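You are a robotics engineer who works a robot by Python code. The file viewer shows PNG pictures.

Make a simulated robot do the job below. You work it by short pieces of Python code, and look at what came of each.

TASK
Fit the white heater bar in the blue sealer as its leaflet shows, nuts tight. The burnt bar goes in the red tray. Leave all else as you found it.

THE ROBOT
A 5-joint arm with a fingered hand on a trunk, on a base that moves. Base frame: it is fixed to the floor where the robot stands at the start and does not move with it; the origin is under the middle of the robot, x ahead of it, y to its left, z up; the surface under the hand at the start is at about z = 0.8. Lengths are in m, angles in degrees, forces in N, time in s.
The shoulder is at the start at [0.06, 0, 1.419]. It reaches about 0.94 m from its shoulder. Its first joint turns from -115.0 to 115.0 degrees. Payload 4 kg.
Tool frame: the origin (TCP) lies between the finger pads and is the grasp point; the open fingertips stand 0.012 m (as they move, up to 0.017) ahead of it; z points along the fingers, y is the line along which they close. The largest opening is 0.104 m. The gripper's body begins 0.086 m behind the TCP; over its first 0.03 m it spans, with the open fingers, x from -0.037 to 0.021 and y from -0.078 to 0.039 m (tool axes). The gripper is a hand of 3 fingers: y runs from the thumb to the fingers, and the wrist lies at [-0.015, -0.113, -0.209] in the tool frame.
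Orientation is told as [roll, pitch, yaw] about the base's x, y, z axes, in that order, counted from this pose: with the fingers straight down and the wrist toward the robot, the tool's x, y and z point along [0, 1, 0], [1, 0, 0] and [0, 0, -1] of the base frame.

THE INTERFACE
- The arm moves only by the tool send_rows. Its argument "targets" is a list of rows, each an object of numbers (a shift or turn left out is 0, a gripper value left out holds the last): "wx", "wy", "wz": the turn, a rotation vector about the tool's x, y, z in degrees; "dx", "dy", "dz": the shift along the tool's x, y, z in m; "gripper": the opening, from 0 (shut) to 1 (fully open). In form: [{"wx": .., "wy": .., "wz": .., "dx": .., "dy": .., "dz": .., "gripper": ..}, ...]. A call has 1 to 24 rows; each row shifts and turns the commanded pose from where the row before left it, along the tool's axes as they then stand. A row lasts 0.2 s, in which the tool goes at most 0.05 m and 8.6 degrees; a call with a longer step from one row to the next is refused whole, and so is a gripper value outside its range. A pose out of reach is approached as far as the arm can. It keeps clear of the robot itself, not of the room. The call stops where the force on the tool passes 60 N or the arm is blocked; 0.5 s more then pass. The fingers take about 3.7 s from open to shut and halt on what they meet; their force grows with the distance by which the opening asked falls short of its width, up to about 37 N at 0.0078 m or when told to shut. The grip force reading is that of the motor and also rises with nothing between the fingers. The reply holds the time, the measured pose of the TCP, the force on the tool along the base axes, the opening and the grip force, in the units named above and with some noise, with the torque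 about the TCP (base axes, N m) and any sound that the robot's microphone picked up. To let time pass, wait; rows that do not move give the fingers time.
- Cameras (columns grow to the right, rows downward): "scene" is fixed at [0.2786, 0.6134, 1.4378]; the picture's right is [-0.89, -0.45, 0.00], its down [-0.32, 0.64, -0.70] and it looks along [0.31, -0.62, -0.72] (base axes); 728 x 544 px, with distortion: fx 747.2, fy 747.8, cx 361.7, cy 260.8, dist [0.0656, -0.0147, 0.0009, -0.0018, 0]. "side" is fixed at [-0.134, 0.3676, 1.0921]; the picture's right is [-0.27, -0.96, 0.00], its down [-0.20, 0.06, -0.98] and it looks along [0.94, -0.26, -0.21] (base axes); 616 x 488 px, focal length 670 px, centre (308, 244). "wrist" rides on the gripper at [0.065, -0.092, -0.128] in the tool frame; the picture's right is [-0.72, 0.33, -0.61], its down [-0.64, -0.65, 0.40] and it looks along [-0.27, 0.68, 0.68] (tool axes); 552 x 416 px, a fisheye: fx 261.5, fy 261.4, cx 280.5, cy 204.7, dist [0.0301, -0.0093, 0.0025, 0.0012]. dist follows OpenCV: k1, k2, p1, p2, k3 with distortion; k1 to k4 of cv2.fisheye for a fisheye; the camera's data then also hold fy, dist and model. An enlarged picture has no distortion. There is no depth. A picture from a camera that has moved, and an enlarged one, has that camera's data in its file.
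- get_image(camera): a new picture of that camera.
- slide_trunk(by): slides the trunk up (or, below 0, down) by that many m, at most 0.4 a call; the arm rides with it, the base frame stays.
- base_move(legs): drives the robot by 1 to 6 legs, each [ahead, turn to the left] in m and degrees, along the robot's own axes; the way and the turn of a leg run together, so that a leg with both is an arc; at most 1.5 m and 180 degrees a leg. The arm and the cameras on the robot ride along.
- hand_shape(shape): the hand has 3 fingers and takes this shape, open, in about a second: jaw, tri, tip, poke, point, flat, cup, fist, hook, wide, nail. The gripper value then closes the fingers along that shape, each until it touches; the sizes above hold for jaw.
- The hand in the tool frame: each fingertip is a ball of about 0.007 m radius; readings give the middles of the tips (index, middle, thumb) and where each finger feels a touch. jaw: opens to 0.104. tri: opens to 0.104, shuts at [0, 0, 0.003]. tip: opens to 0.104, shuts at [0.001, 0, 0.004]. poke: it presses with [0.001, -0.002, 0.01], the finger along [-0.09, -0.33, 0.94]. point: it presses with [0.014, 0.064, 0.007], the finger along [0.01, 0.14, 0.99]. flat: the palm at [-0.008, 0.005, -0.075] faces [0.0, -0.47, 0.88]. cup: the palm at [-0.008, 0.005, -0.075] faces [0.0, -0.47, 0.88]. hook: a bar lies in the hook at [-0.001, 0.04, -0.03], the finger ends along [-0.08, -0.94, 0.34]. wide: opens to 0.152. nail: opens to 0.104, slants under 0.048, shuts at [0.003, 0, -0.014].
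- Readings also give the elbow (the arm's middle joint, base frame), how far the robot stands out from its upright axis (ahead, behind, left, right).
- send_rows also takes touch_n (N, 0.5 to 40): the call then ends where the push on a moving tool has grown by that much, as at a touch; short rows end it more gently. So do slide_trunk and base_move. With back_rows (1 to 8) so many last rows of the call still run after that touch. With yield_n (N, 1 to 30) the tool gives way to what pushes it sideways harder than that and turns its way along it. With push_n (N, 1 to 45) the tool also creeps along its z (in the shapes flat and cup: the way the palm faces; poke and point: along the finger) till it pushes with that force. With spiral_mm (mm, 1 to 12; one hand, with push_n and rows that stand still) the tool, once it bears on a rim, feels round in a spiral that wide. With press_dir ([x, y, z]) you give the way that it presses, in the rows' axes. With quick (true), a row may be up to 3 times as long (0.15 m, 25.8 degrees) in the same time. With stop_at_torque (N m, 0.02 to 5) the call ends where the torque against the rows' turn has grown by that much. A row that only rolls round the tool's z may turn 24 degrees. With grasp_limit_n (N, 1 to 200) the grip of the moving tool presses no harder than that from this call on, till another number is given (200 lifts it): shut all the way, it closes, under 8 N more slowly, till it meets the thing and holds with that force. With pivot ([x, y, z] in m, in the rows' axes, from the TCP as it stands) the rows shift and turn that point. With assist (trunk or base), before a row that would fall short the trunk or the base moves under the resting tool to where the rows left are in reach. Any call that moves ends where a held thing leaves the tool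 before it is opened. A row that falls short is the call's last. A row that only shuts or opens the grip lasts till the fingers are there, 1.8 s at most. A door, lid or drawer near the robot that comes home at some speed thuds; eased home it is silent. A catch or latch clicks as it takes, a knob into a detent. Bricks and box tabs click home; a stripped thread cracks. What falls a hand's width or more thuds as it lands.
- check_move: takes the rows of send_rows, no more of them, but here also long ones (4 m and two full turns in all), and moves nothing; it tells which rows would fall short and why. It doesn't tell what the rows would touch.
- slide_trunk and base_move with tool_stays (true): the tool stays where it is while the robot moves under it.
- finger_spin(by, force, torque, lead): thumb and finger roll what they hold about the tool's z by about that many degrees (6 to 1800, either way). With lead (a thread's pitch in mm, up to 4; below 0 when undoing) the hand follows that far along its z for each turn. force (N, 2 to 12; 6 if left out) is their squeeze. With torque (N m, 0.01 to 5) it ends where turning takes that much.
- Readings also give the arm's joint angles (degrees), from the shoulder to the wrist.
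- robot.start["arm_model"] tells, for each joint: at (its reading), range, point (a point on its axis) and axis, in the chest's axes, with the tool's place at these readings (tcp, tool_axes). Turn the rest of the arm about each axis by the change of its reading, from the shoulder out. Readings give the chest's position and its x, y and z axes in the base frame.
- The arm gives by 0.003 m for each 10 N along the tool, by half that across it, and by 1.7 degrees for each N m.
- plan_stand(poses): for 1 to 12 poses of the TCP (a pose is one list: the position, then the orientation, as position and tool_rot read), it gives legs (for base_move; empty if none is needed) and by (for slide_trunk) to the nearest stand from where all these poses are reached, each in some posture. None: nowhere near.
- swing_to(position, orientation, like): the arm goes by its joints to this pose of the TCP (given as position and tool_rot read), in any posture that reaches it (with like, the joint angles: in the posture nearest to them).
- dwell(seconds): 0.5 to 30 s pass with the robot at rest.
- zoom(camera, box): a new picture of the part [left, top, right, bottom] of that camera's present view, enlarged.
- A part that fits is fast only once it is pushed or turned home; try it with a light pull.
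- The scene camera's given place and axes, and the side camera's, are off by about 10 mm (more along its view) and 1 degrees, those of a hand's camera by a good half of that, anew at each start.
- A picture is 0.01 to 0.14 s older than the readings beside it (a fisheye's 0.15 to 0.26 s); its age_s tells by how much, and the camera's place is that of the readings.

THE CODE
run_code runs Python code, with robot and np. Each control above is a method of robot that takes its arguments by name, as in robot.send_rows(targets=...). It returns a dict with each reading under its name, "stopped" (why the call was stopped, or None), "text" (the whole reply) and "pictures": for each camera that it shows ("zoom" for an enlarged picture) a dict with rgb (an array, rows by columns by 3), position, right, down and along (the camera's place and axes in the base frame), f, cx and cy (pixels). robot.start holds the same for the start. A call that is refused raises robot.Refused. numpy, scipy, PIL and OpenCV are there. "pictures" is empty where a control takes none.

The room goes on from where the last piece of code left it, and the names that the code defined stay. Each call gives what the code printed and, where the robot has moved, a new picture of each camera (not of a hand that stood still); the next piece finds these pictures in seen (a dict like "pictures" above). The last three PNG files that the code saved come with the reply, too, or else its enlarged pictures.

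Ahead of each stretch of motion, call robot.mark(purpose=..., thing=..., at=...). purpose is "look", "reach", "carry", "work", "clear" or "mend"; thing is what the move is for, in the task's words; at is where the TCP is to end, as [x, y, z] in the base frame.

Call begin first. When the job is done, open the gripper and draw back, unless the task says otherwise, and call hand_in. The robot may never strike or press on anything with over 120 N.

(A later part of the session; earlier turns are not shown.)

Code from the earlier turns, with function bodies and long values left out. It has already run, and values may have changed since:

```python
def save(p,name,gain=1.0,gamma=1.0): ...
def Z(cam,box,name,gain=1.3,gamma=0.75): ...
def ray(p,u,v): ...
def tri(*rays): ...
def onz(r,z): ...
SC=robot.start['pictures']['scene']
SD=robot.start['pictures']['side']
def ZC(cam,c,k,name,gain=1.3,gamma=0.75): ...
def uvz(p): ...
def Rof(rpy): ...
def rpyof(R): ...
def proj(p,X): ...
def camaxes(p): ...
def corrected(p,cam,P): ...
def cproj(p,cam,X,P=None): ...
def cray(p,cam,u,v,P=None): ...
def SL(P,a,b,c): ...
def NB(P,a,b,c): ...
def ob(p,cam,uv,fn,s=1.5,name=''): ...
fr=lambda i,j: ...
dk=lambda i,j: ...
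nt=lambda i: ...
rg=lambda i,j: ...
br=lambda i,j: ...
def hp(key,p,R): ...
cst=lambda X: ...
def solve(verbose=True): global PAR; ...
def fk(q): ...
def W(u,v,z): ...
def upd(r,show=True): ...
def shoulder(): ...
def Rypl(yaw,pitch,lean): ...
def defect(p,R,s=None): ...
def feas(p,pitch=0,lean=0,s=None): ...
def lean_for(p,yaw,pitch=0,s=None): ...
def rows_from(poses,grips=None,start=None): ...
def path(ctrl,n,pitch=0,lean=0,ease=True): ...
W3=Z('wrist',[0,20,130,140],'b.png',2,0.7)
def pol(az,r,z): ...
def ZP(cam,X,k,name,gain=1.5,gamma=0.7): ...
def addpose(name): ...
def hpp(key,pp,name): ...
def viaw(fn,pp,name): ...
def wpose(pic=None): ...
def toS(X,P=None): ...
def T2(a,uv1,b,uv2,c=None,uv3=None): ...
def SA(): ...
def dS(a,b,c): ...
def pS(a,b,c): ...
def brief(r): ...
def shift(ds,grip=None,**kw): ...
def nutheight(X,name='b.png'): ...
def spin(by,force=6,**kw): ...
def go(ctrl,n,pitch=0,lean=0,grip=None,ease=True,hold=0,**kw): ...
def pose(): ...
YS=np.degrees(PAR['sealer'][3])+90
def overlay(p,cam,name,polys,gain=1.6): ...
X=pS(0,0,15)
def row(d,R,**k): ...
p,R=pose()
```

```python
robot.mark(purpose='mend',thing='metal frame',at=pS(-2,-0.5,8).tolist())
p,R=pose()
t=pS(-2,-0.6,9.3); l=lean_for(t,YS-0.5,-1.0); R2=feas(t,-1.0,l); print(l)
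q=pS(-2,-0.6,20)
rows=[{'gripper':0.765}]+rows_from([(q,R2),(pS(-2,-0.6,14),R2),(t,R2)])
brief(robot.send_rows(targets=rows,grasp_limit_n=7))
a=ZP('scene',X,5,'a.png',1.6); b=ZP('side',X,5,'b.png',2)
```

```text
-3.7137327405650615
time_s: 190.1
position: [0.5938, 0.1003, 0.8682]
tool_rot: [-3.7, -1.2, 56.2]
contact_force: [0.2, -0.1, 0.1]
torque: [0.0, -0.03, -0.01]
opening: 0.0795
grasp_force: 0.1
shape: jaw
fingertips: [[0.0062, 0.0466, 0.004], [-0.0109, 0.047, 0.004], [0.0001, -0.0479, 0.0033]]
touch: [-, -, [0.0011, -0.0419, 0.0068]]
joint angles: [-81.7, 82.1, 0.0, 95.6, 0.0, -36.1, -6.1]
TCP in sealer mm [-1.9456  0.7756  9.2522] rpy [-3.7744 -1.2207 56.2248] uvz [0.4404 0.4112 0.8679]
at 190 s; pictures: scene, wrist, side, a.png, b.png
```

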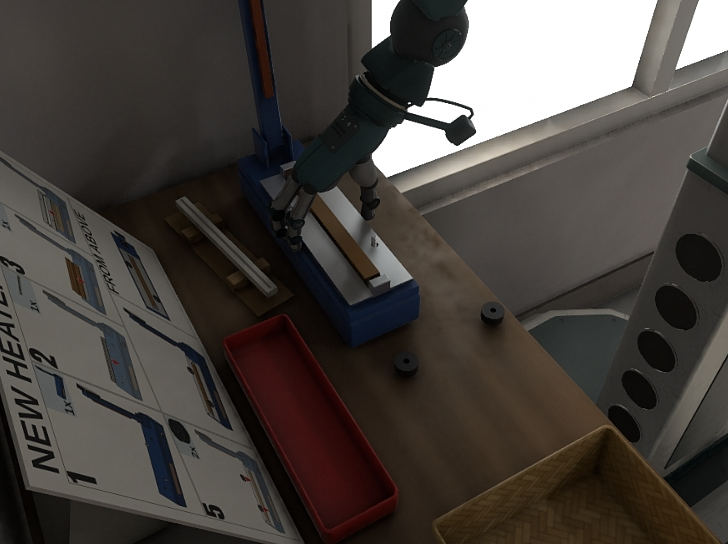

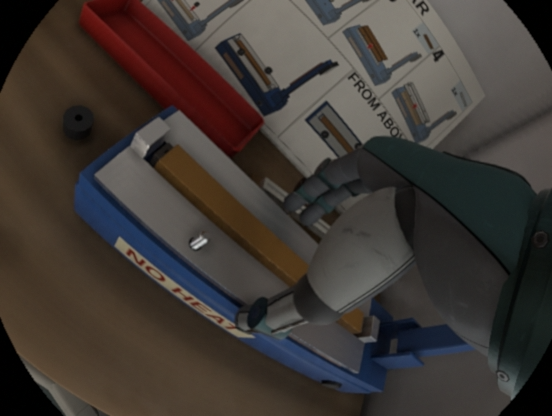

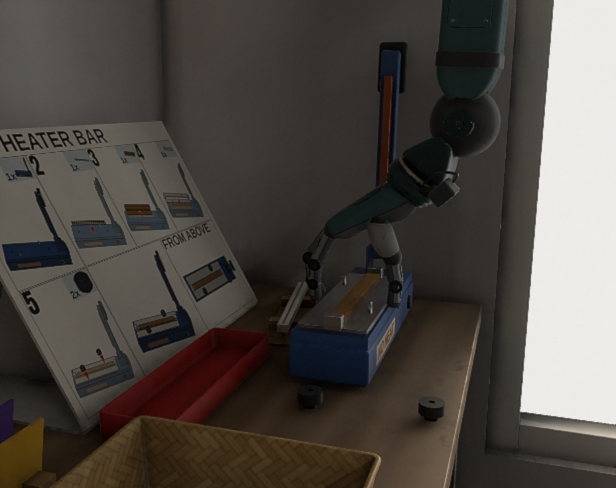

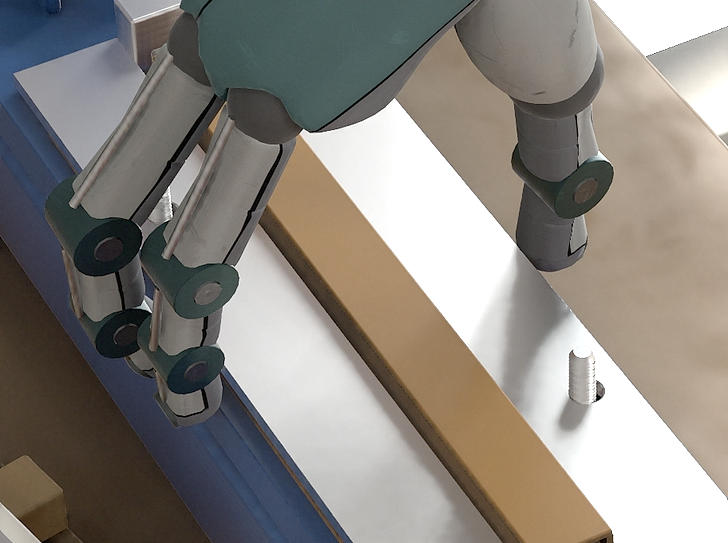

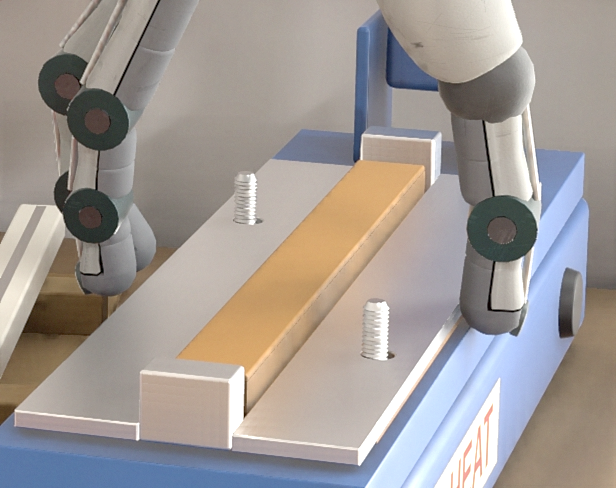

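```python
print(toS(T2(a,(190,394),b,(108,268))[0]),toS(T2(a,(549,237),b,(493,303))[0]))
p,R=pose()
brief(robot.send_rows(targets=[row(dS(0,-0.8,-2),R,wx=0.6,gripper=0.0),row(dS(0,0,-2),R),row(dS(0,0,-2),R),{},{},{},{}],grasp_limit_n=7.5))
a=ZP('scene',X,5,'a.png',1.6); b=ZP('side',X,5,'b.png',2); c=ZP('wrist',X,3,'c.png',2)
```

```text
[-8.3574 47.8574  6.8755] [ -2.1464 -46.4283   5.6822]
time_s: 191.7
position: [0.5943, 0.0992, 0.8646]
tool_rot: [-3.6, -1.0, 56.1]
contact_force: [-0.7, 1.8, 9.7]
mean force: [0.08, 1.81, 8.8]
torque: [0.1, -0.09, 0.01]
opening: 0.0746
grasp_force: 5.2
shape: jaw
fingertips: [[0.0061, 0.0437, 0.0035], [-0.011, 0.0427, 0.0029], [0.0001, -0.0479, 0.0033]]
touch: [[0.0066, 0.0409, 0.0068], [-0.0112, 0.041, 0.0094], [-0.0001, -0.0437, 0.0068]]
joint angles: [-81.7, 82.6, 0.0, 94.9, 0.0, -35.6, -5.9]
TCP in sealer mm [-1.9739  0.7506  6.712 ] rpy [-3.6603 -1.0043 56.1031] uvz [0.4403 0.4111 0.8653]
at 192 s; pictures: scene, wrist, side, a.png, b.png, c.png
```

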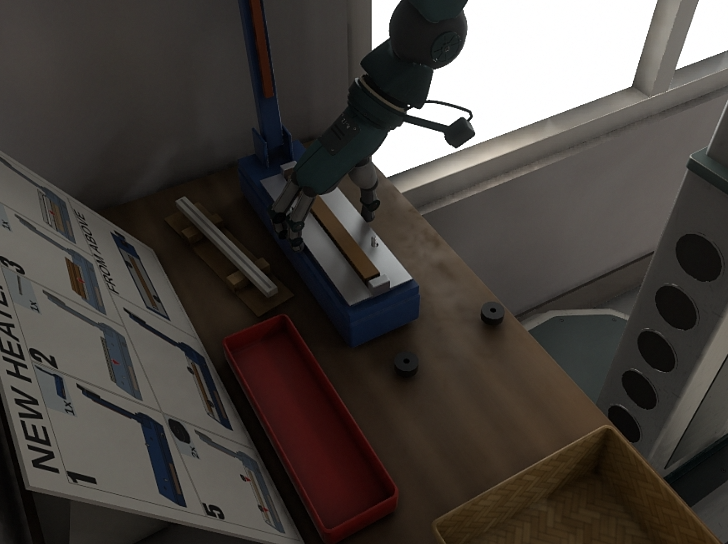

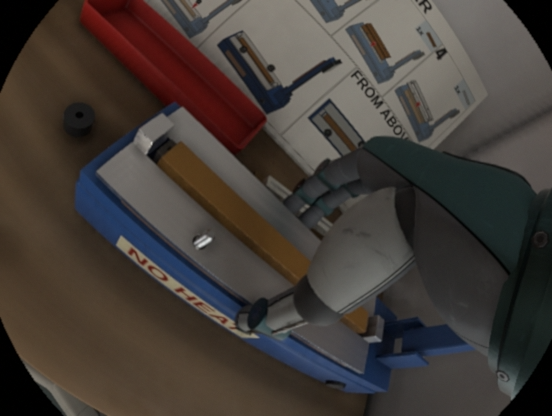

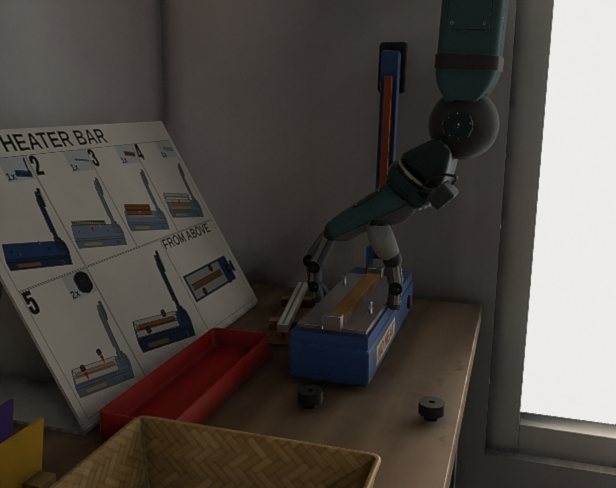

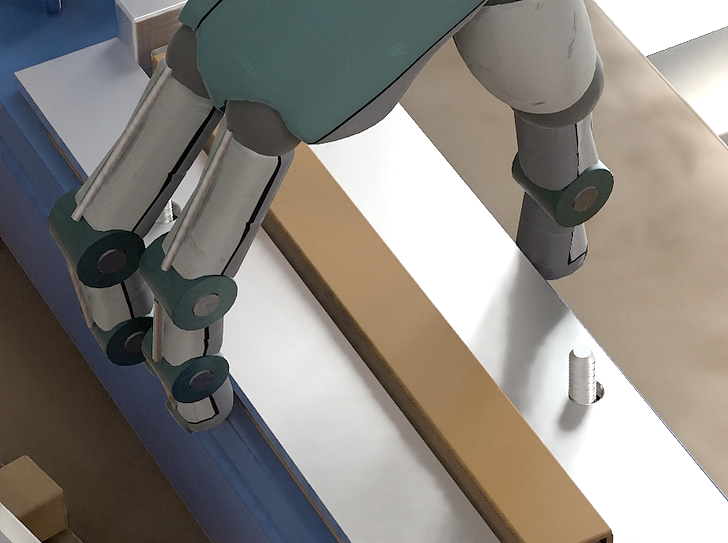

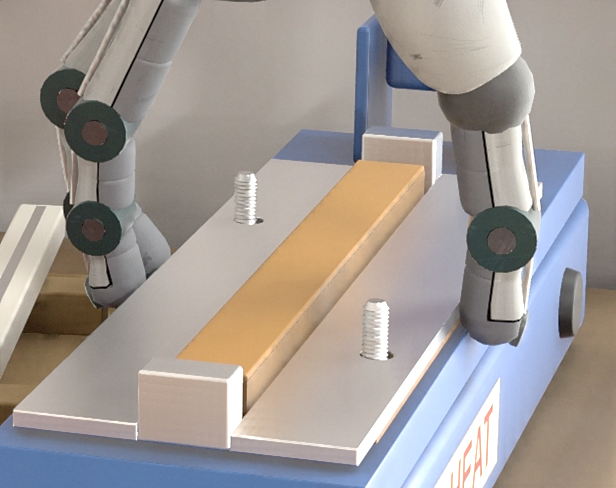

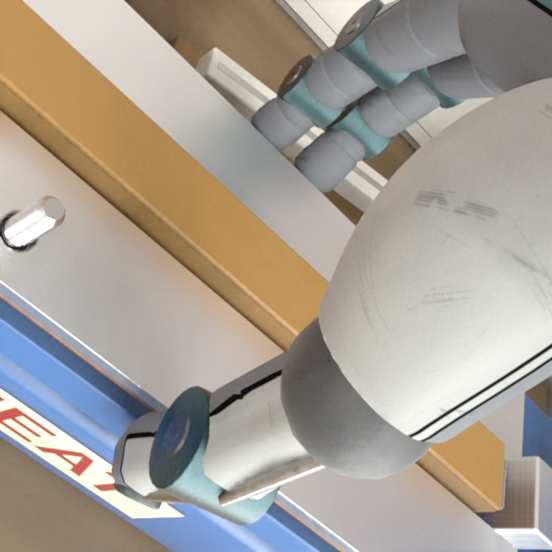

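```python
print(toS(T2(a,(201,398),b,(114,281))[0]),toS(T2(a,(549,246),b,(493,314))[0]))
brief(robot.send_rows(targets=[{'wx':0.7},{'wx':0.6},{},{},{}],grasp_limit_n=12))
a=ZP('scene',X,5,'a.png',1.6); b=ZP('side',X,5,'b.png',2); c=ZP('wrist',X,3,'c.png',2)
```

```text
[-8.6948 45.7715  4.2146] [ -2.0941 -46.4716   2.894 ]
time_s: 192.7
position: [0.5941, 0.1008, 0.8659]
tool_rot: [-3.6, 0.4, 56.1]
contact_force: [0.8, 2.0, 8.6]
mean force: [0.38, 2.38, 8.93]
torque: [0.2, -0.19, 0.0]
opening: 0.0737
grasp_force: 4.7
shape: jaw
fingertips: [[0.0057, 0.0424, 0.0031], [-0.0107, 0.043, 0.0033], [-0.0003, -0.0478, 0.0028]]
touch: [[0.0058, 0.04, 0.0066], [-0.0109, 0.0401, 0.0075], [0.0006, -0.0428, 0.0075]]
joint angles: [-81.7, 82.1, 0.0, 94.5, 0.0, -33.4, -5.9]
TCP in sealer mm [-2.2877  1.3214  7.6381] rpy [-3.5852  0.3347 56.1272] uvz [0.44   0.4117 0.8662]
at 193 s; pictures: scene, wrist, side, a.png, b.png, c.png
```

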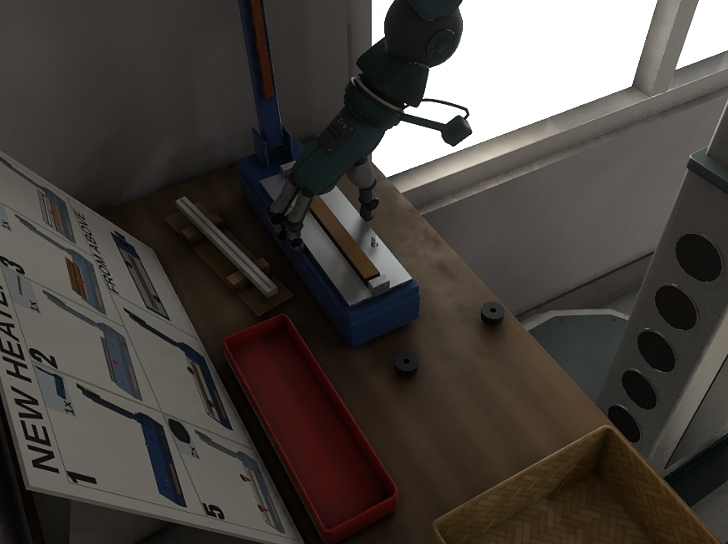

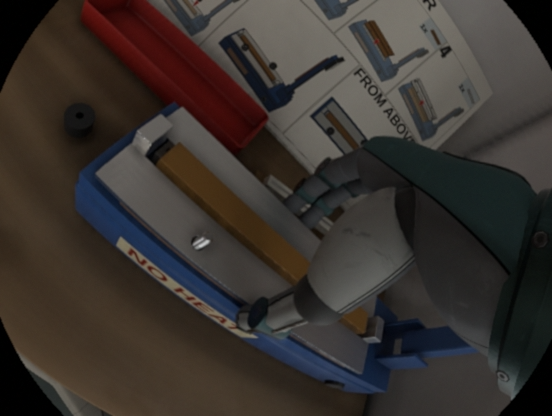

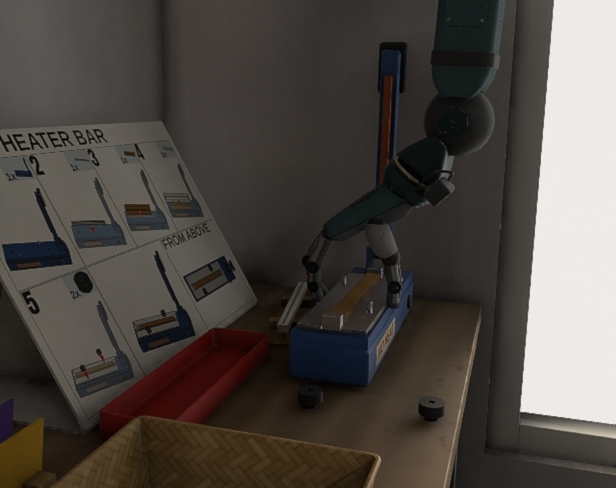

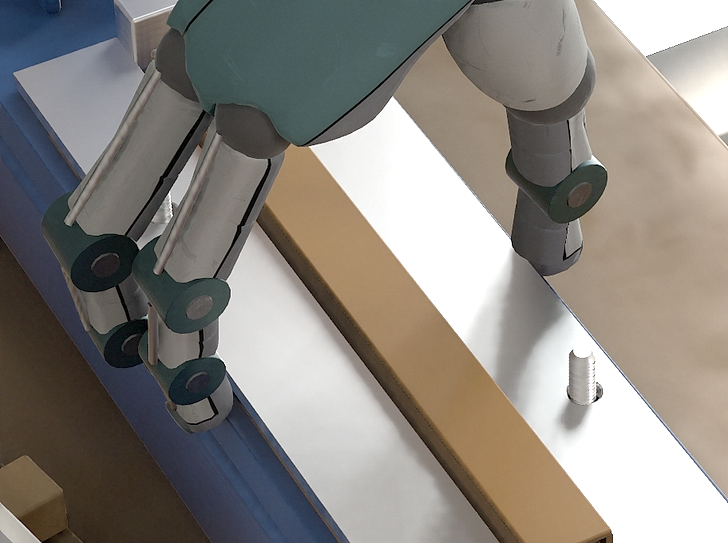

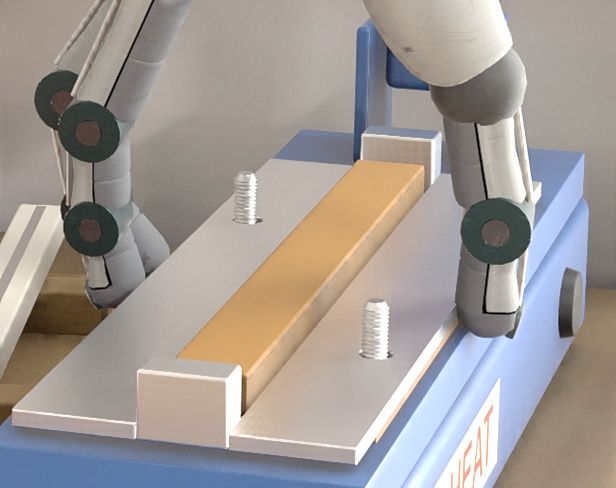

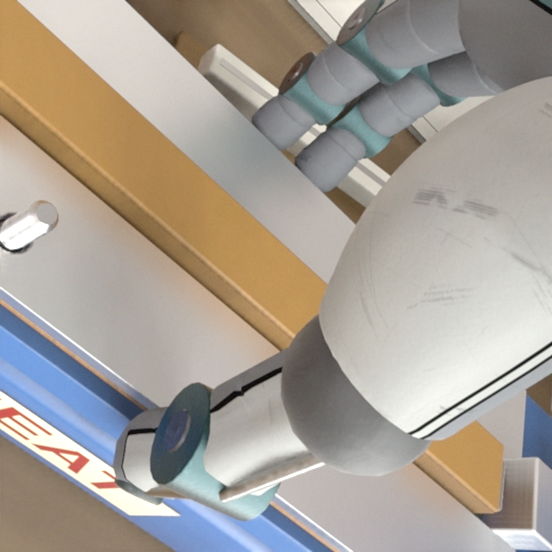

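```python
robot.mark(purpose='carry',thing='metal frame',at=W(0.385,0.2965,0.817).tolist())
shift([dS(0,0,0.6)]*5+[[0,0,0]]*2)
a=ZP('scene',X,5,'a.png',1.6); b=ZP('side',X,5,'b.png',2); c=ZP('wrist',X,3,'c.png',2)
```

```text
time_s: 194.6
position: [0.5948, 0.101, 0.8677]
tool_rot: [-3.5, 0.4, 56.0]
contact_force: [1.4, 2.7, 6.0]
mean force: [1.78, 2.32, 5.64]
torque: [0.17, -0.16, 0.03]
opening: 0.0716
grasp_force: 10.4
shape: jaw
fingertips: [[0.0057, 0.0419, 0.0045], [-0.0126, 0.0412, 0.004], [0.0001, -0.0454, 0.0028]]
touch: [[0.0059, 0.0389, 0.0056], [-0.0107, 0.0392, 0.009], [0.0002, -0.0392, 0.0049]]
joint angles: [-81.8, 81.9, 0.0, 94.8, 0.0, -33.4, -5.9]
TCP in sealer mm [-2.4957  0.8446  8.5897] rpy [-3.5305  0.4188 56.1265] uvz [0.4398 0.4112 0.8672]
at 195 s; pictures: scene, wrist, side, a.png, b.png, c.png
```

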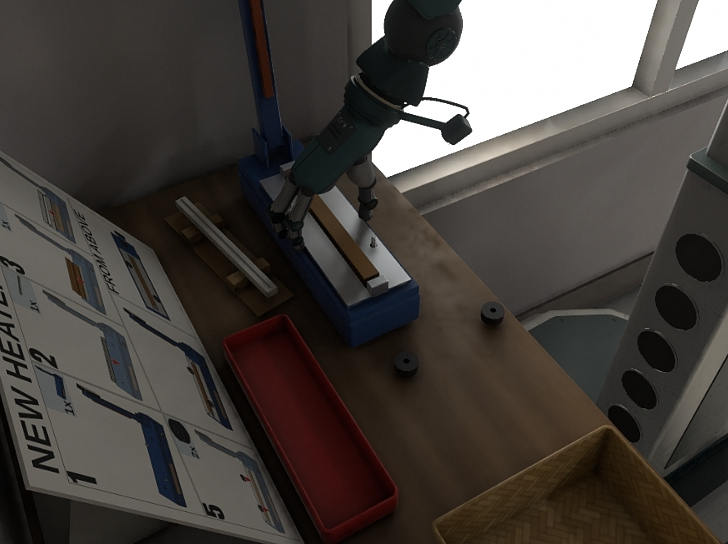

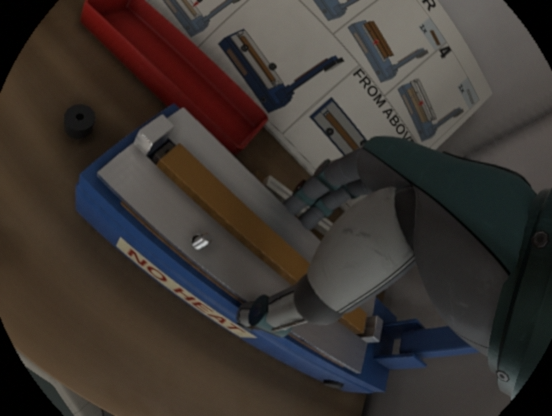

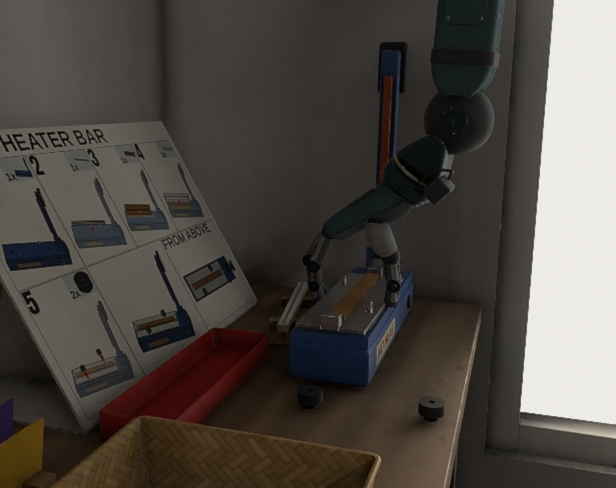

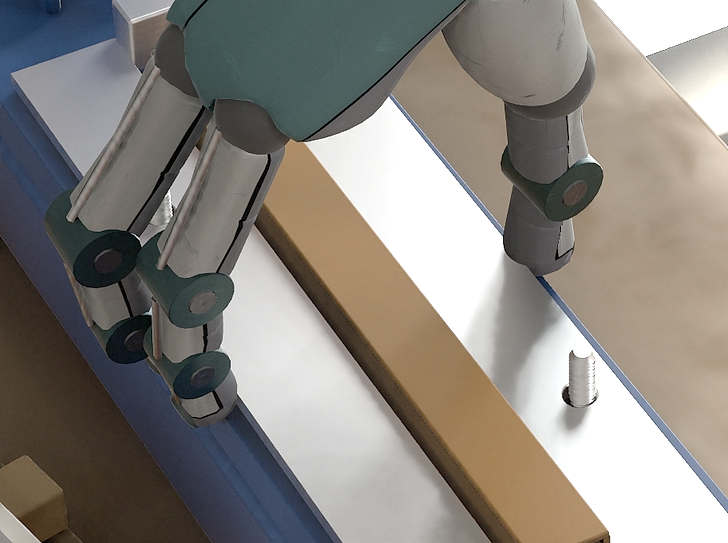

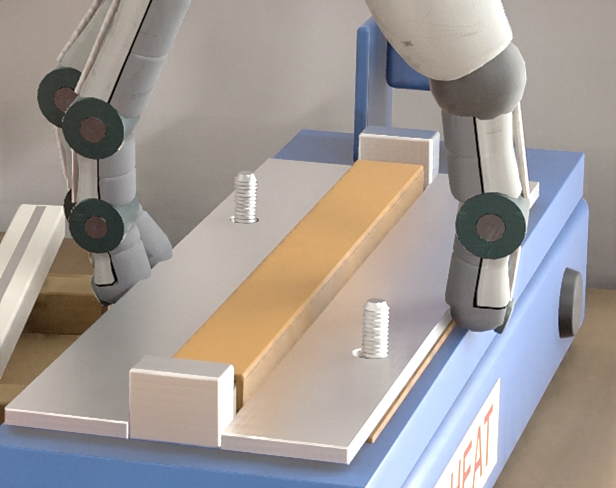

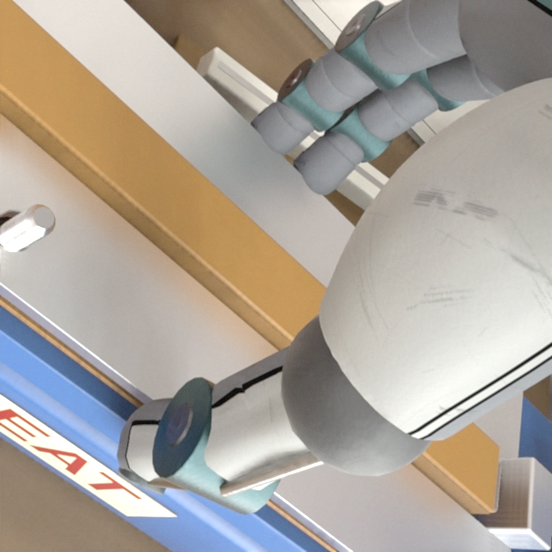

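```python
shift([dS(0,0,0.8)]*4+[dS(0,0,1.3)]*3+[[0,0,0]]*3)
a=ZP('scene',X,5,'a.png',1.6); b=ZP('side',X,5,'b.png',2); c=ZP('wrist',X,3,'c.png',2)
```

```text
time_s: 197.1
position: [0.5931, 0.1009, 0.8742]
tool_rot: [-3.6, 1.0, 56.1]
contact_force: [0.5, 1.9, 6.6]
mean force: [1.32, 1.99, 5.26]
torque: [-0.05, 0.01, -0.03]
opening: 0.0497
grasp_force: 10.8
shape: jaw
fingertips: [[0.0059, 0.0336, 0.0044], [-0.011, 0.0308, 0.003], [-0.0001, -0.0296, 0.0031]]
touch: [[0.0081, 0.036, 0.0113], [-0.0069, 0.0294, 0.011], [0.0037, -0.0337, 0.0114]]
joint angles: [-81.8, 80.5, 0.0, 95.9, 0.0, -32.6, -5.8]
TCP in sealer mm [-3.1957  0.8998 16.1314] rpy [-3.5073  0.9614 56.1205] uvz [0.4391 0.4113 0.8747]
at 197 s; pictures: scene, wrist, side, a.png, b.png, c.png
```

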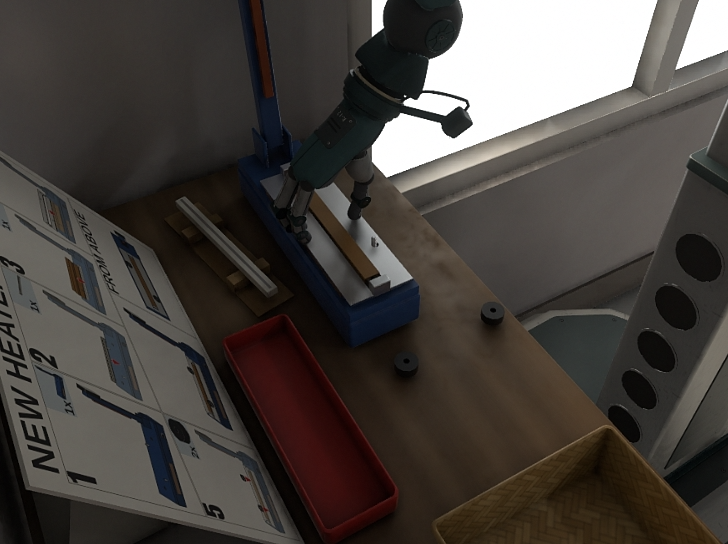

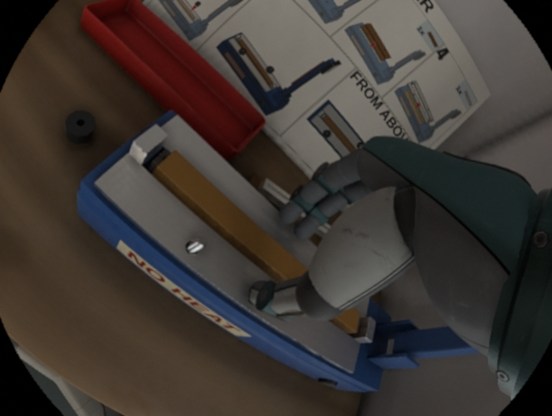

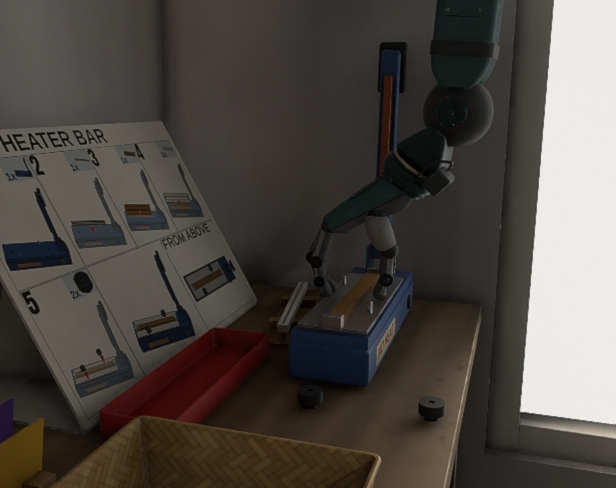

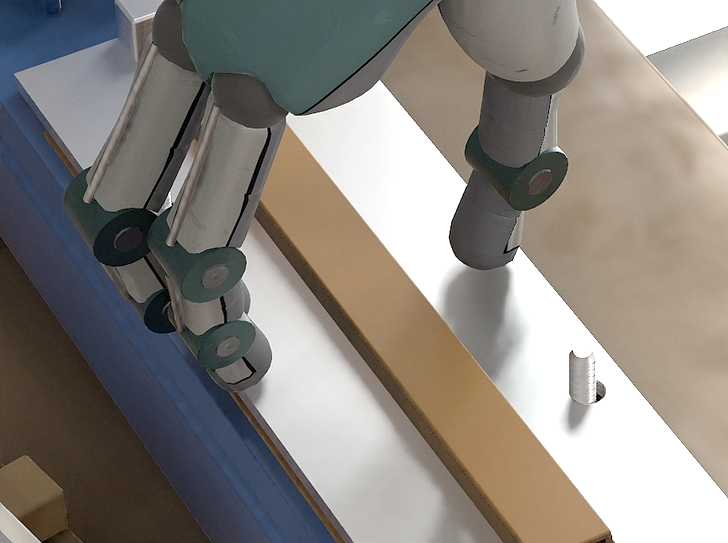

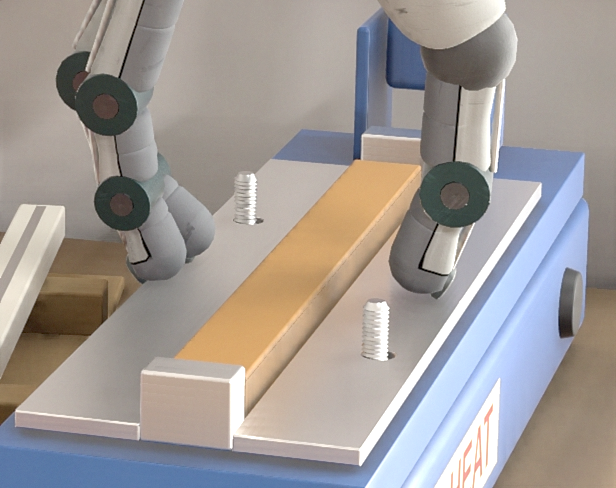

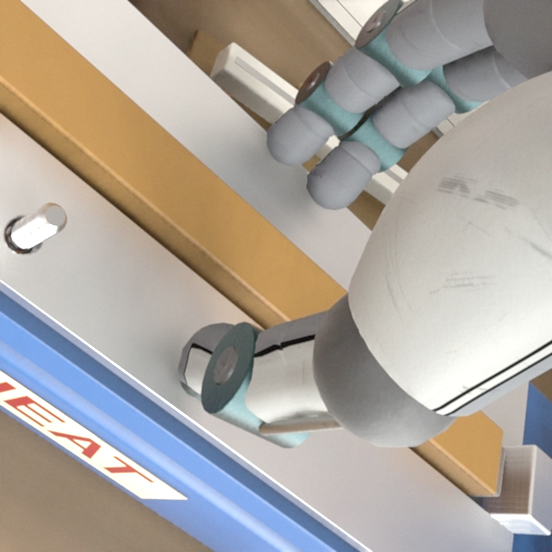

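```python
print('pad low',toS(tri(cray(SC,'scene',269,96),cray(W3,'wrist',313,309))[0]),'pad top',toS(tri(cray(SD,'side',388,77),cray(W3,'wrist',399,109))[0]))
tK=pS(-107.5,-0.6,18.3); LK=lean_for(tK,YS); print(LK)
robot.mark(purpose='reach',thing='metal frame, by its near end block',at=tK.tolist())
go([pS(-5,0,35),pS(-25,0,38)],3,lean=-2,grip=0.6)
upd(robot.hand_shape(shape='tip'),False)
go([pS(-107.5,-0.6,50),pS(-107.5,-0.6,22)],12,lean=LK,grip=0.31)
XK=pS(-107,0,14)
a=ZP('scene',XK,6,'a.png',1.3); b=ZP('side',XK,6,'b.png',2); c=ZP('wrist',XK,4,'c.png',2)
```

```text
pad low [147.6365  -0.5578  92.0682] pad top [161.1488   0.2591 270.533 ]
4.304599613329755
time_s: 198.1
position: [0.5756, 0.109, 0.8956]
tool_rot: [-2.1, -0.1, 56.3]
contact_force: [0.1, 0.4, -0.2]
torque: [-0.03, -0.01, -0.01]
opening: 0.0615
grasp_force: 0.1
shape: jaw
fingertips: [[0.0057, 0.0386, 0.0049], [-0.0108, 0.0383, 0.0038], [0.0, -0.0387, 0.0028]]
joint angles: [-83.8, 77.3, 0.0, 100.1, 0.0, -34.5, -3.5]
TCP in sealer mm [-22.6305  -2.0046  36.6346] rpy [-2.1189 -0.0906 56.2807] uvz [0.4197 0.4083 0.8952]
time_s: 201.9
position: [0.5061, 0.1589, 0.8799]
tool_rot: [4.2, -0.1, 56.9]
contact_force: [1.2, -0.1, -0.3]
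torque: [-0.03, 0.02, 0.02]
opening: 0.0292
grasp_force: 0.0
shape: tip
fingertips: [[-0.0001, 0.0232, 0.0041], [-0.0097, -0.0043, -0.0483], [-0.0002, -0.0244, 0.0043]]
joint angles: [-92.7, 80.3, 0.0, 96.5, 0.0, -34.1, 6.9]
TCP in sealer mm [-107.766     1.4235   21.2287] rpy [ 4.1768 -0.091  56.8725] uvz [0.3345 0.4116 0.8798]
at 202 s; pictures: scene, wrist, side, a.png, b.png, c.png
```

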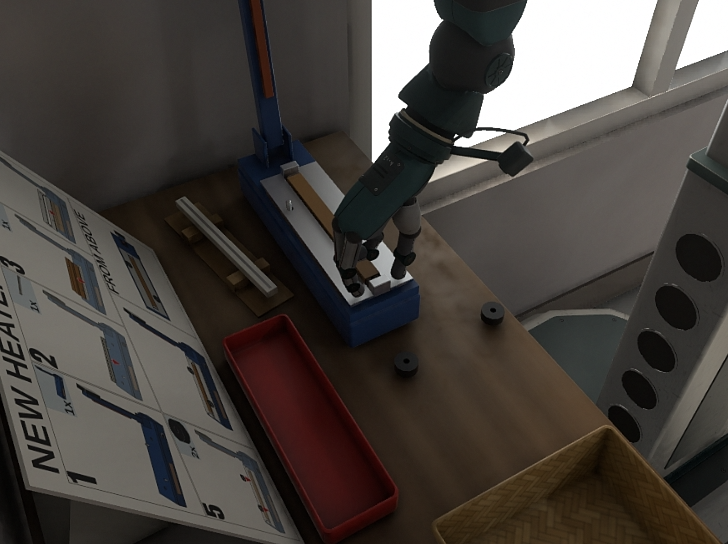

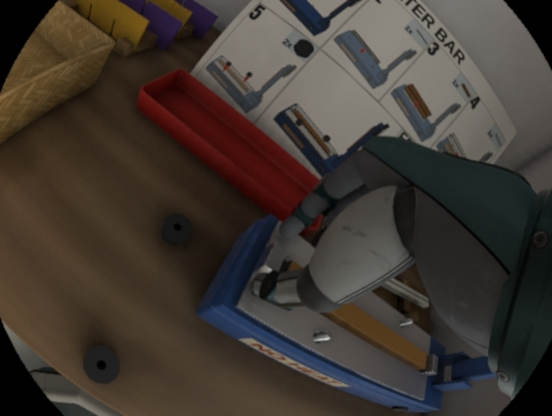

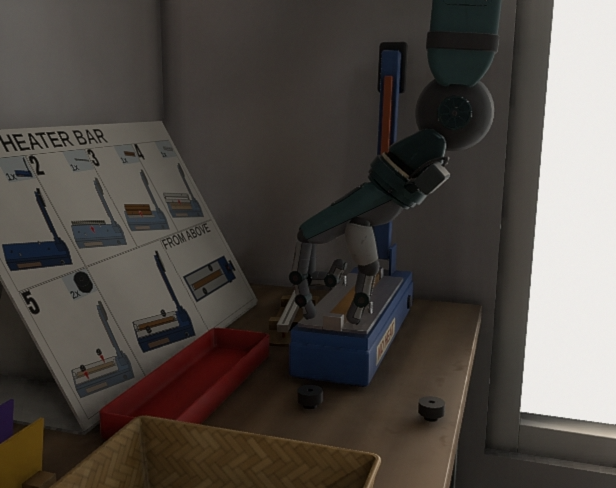

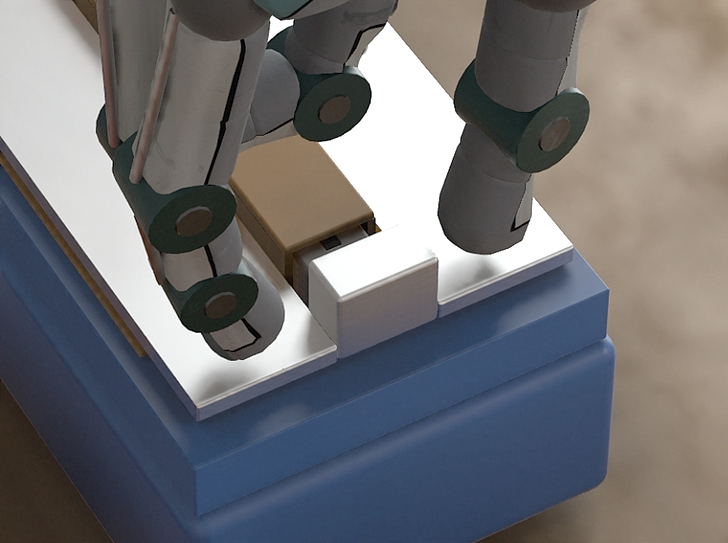

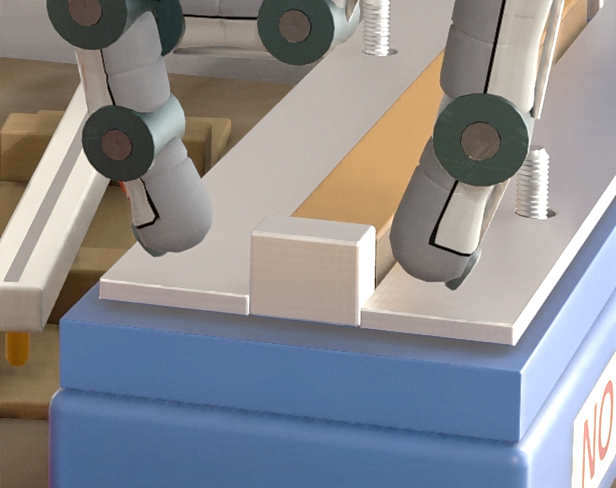

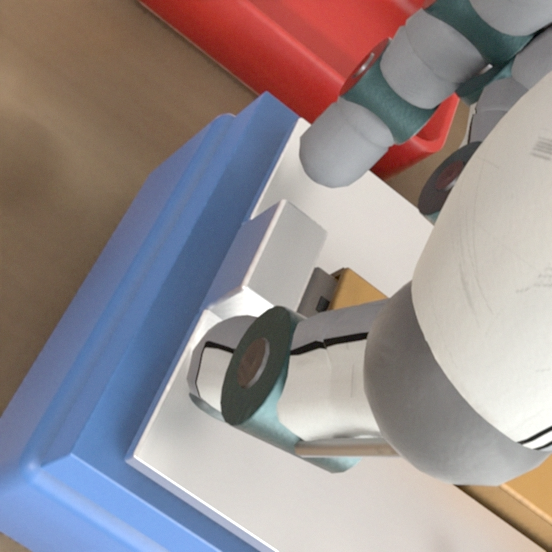

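```python
def M2(n,uv1,uv2,aa=None,bb=None):
    X_,e=T2(aa or a,uv1,bb or b,uv2); print(n,toS(X_).round(2),e); return toS(X_)
ii=M2('index',(249,316),(177,217)); tt=M2('thumb',(479,214),(431,242))
M2('fr-+',(196,407),(99,280)); M2('fr--',(573,244),(515,325)); M2('fr-+ bot',(197,420),(100,298))
M2('blk n+',(338,297),(251,232)); M2('blk n-',(438,257),(362,241)); M2('blk f-',(407,222),(376,226)); M2('deck',(609,290),(521,371))
print(toS(onz(cray(a,'scene',307,260),pS(0,0,17)[2])),toS(onz(cray(c,'wrist',327,233),pS(0,0,17)[2])),toS(onz(cray(c,'wrist',285,199),pS(0,0,17)[2])))
a3=ZP('scene',pS(110,0,8),6,'a.png',1.3); b3=ZP('side',pS(80,0,8),6,'b.png',2); c3=ZP('wrist',pS(60,0,5),3,'c.png',2)
```

```text
index [-109.15   23.93   17.28] [0.0, 0.0]
thumb [-108.18  -22.36   17.27] [0.1, 0.1]
fr-+ [-113.68   36.98    5.56] [0.1, 0.1]
fr-- [-113.41  -38.86    5.63] [0.1, 0.1]
fr-+ bot [-113.66   36.83    2.15] [0.0, 0.0]
blk n+ [-113.21    8.87   17.47] [0.2, 0.2]
blk n- [-113.49  -11.04   17.71] [0.2, 0.2]
blk f- [-103.27  -10.89   17.23] [0.3, 0.3]
deck [-121.53  -41.65    0.18] [0.2, 0.2]
[-102.5179    8.7967   17.    ] [-101.7748    9.0378   17.    ] [-111.7416    9.3879   17.    ]
at 202 s; pictures: a.png, b.png, c.png
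```

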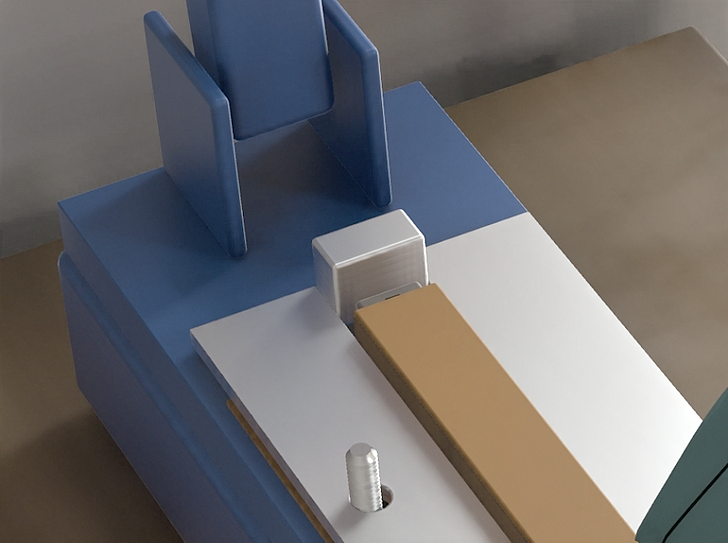

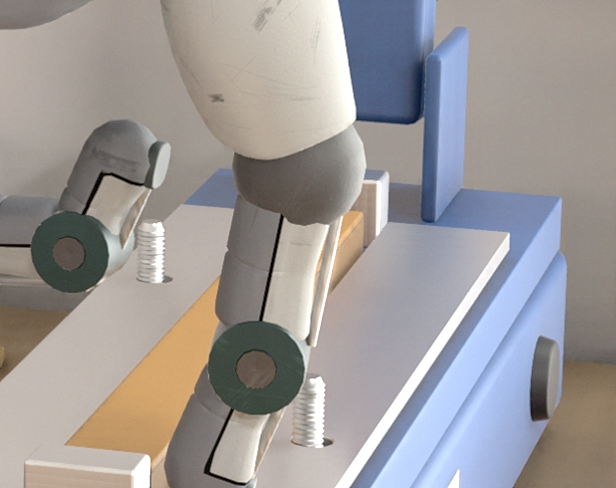

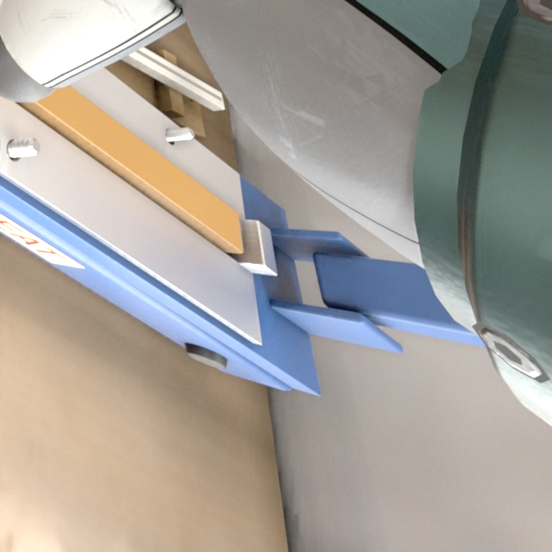

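```python
p,R=pose()
brief(robot.send_rows(targets=[row(dS(1.0,-1.3,-2.7),R),{'gripper':0.0},{}],grasp_limit_n=7.9))
a=ZP('scene',XK,6,'a.png',1.3); b=ZP('side',XK,6,'b.png',2); c=ZP('wrist',XK,4,'c.png',2)
```

```text
time_s: 203.6
position: [0.505, 0.1579, 0.8756]
tool_rot: [4.2, -0.1, 56.9]
contact_force: [-0.1, -0.7, 0.5]
mean force: [-0.28, 0.19, 0.22]
torque: [0.01, -0.04, -0.06]
opening: 0.0141
grasp_force: 8.1
shape: tip
fingertips: [[0.0012, 0.0153, 0.0032], [-0.0098, -0.0039, -0.0528], [0.0002, -0.0157, 0.0031]]
touch: [[0.0011, 0.0108, 0.0045], -, [0.0003, -0.0097, 0.0029]]
joint angles: [-92.7, 80.8, 0.0, 96.3, 0.0, -34.5, 6.9]
TCP in sealer mm [-108.0681   -0.1876   17.6258] rpy [ 4.1847 -0.1604 56.8867] uvz [0.3342 0.41   0.8762]
at 204 s; pictures: scene, wrist, side, a.png, b.png, c.png
```

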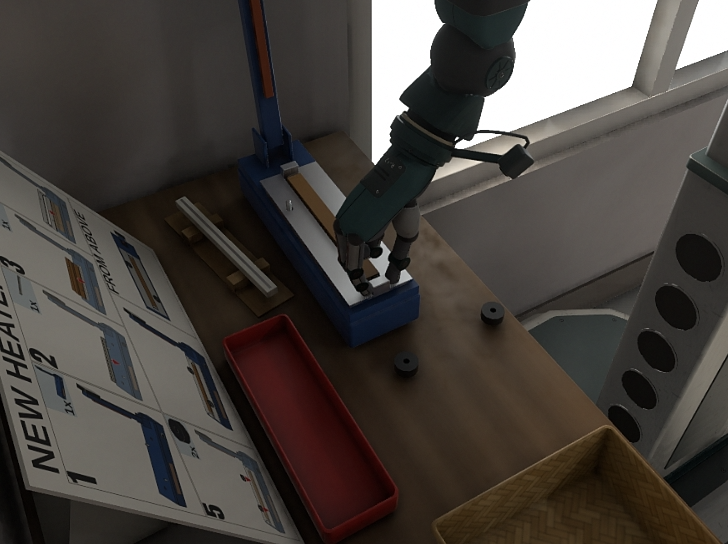

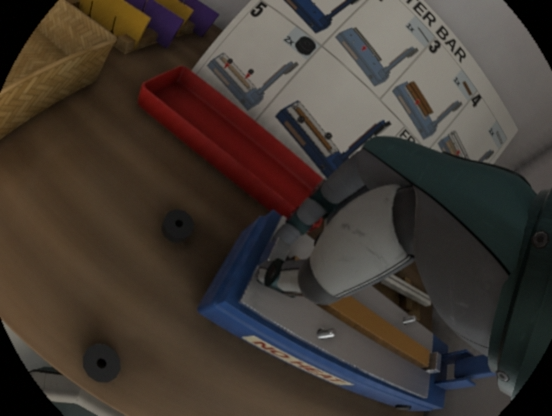

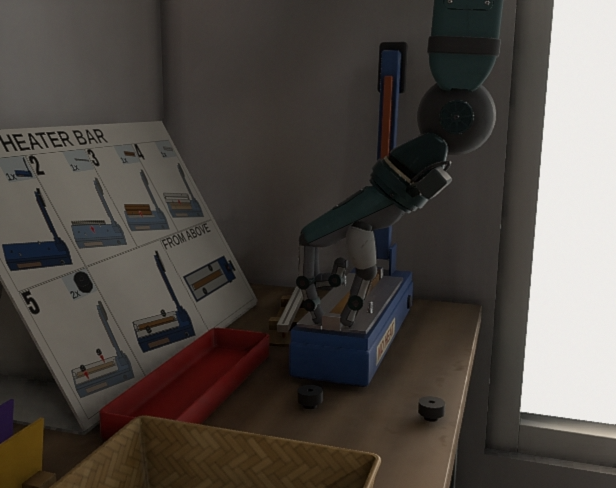

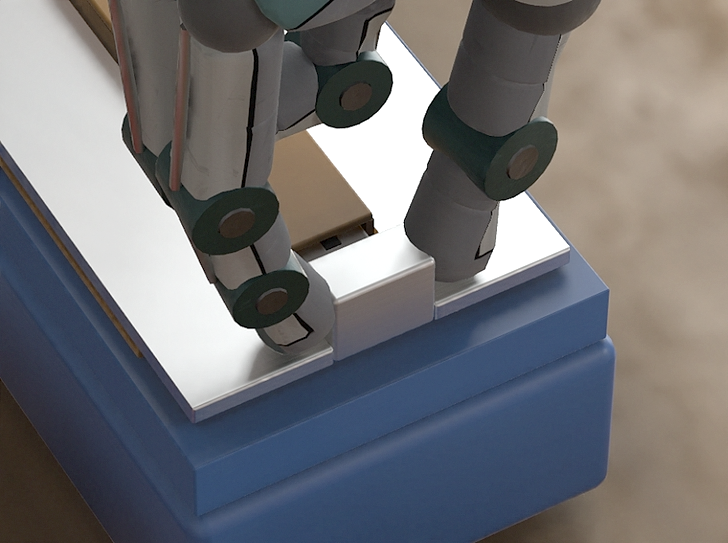

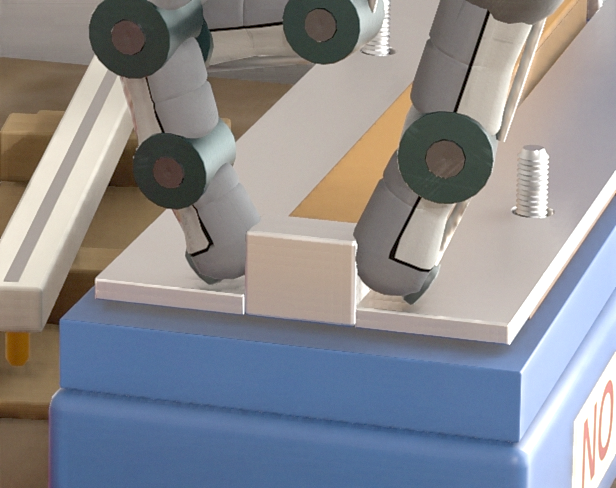

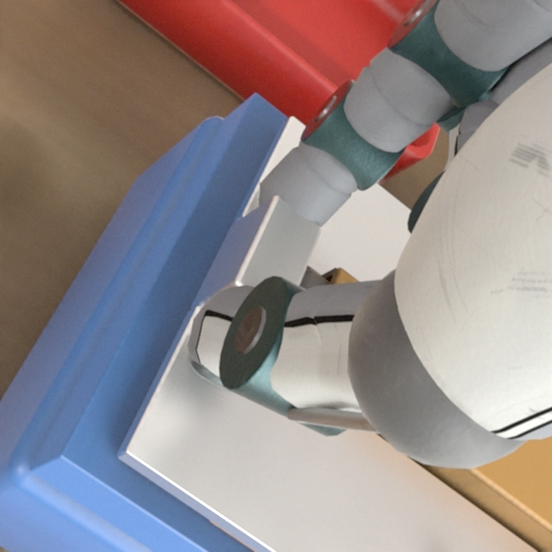

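```python
def fpt(th,s,n,drag=0):
    t=np.radians(th); t1=np.arcsin(2.3/18.9)
    if t<=t1: sp,cp,ap=94.6,2.3,94.6
    else: sp,cp,ap=113.5,0,94.6+18.9*np.cos(t1)
    tb=min(t,np.radians(17))
    hb=ap+(50-sp)*np.cos(tb)+1.6*np.sin(tb)
    ap-=max(0,hb-50-min(0.7,0.04*th))+drag
    return np.array([ap+(s-sp)*np.cos(t)+n*np.sin(t),cp-(s-sp)*np.sin(t)+n*np.cos(t)])
def tool_at(X_,yaw=None,pitch=0,off=0.0034):
    yaw=YS if yaw is None else yaw
    q=X_+[0,0,off]
    for _ in range(2):
        R=Rypl(yaw,pitch,lean_for(q,yaw,pitch)); q=X_-off*R[:,2]
    return q,R
p,R=pose(); PK=toS(p+0.0034*R[:,2]); SK,NK=PK[0],PK[2]-2.3; print(PK)
def arcpose(th,b=0,drag=0):
    a_,c_=fpt(th,SK,NK,drag); return tool_at(pS(a_,b,c_))
def run(ps,start=None,hold=0,**kw):
    rows=rows_from(ps,start=start)+[{}]*hold
    c=robot.check_move(targets=rows)
    if 'every row is in reach' not in c['text']: print(c['text']); raise Exception('not in reach')
    return brief(robot.send_rows(targets=rows,**kw))
print(robot.check_move(targets=rows_from([arcpose(t) for t in np.linspace(4,84,21)]+[tool_at(pS(95,0,250)),tool_at(pS(95,-103,250)),tool_at(pS(95,-103,160))]))['text'])
robot.mark(purpose='carry',thing='metal frame',at=W(0.335,0.307,0.816).tolist())
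run([arcpose(t,PK[1]) for t in (0.5,1.5,3,4.5,6,7.5,9,10)],start=arcpose(0,PK[1]),hold=3,grasp_limit_n=10)
XK2=pose()[0]
a=ZP('scene',pS(0,0,20),3,'a.png',1.3); b=ZP('side',XK2-[0,0,.012],5,'b.png',2); c=ZP('scene',pS(70,15,10),6,'c.png',1.3)
```

```text
[-108.3162   -0.1793   14.2349]
every row is in reach
fingertips at the last pose, as now bent (base frame): [[0.624, -0.029, 1.019], [0.61, -0.042, 1.076], [0.608, -0.054, 1.02]]
time_s: 205.9
position: [0.5068, 0.1542, 0.9142]
tool_rot: [4.0, -0.1, 56.7]
contact_force: [0.5, -1.0, -0.3]
mean force: [1.14, -0.67, -1.3]
torque: [0.03, 0.06, 0.03]
opening: 0.0133
grasp_force: 9.7
shape: tip
fingertips: [[0.0002, 0.0138, 0.004], [-0.009, -0.0018, -0.0582], [0.0002, -0.0158, 0.0022]]
touch: [[0.0013, 0.0117, 0.005], -, [-0.0002, -0.0117, 0.0044]]
joint angles: [-92.3, 74.5, 0.0, 102.2, 0.0, -34.1, 6.6]
TCP in sealer mm [-103.7972   -1.8244   55.9626] rpy [ 3.991  -0.1711 56.716 ] uvz [0.3385 0.4084 0.9146]
at 206 s; pictures: scene, wrist, side, a.png, b.png, c.png
```

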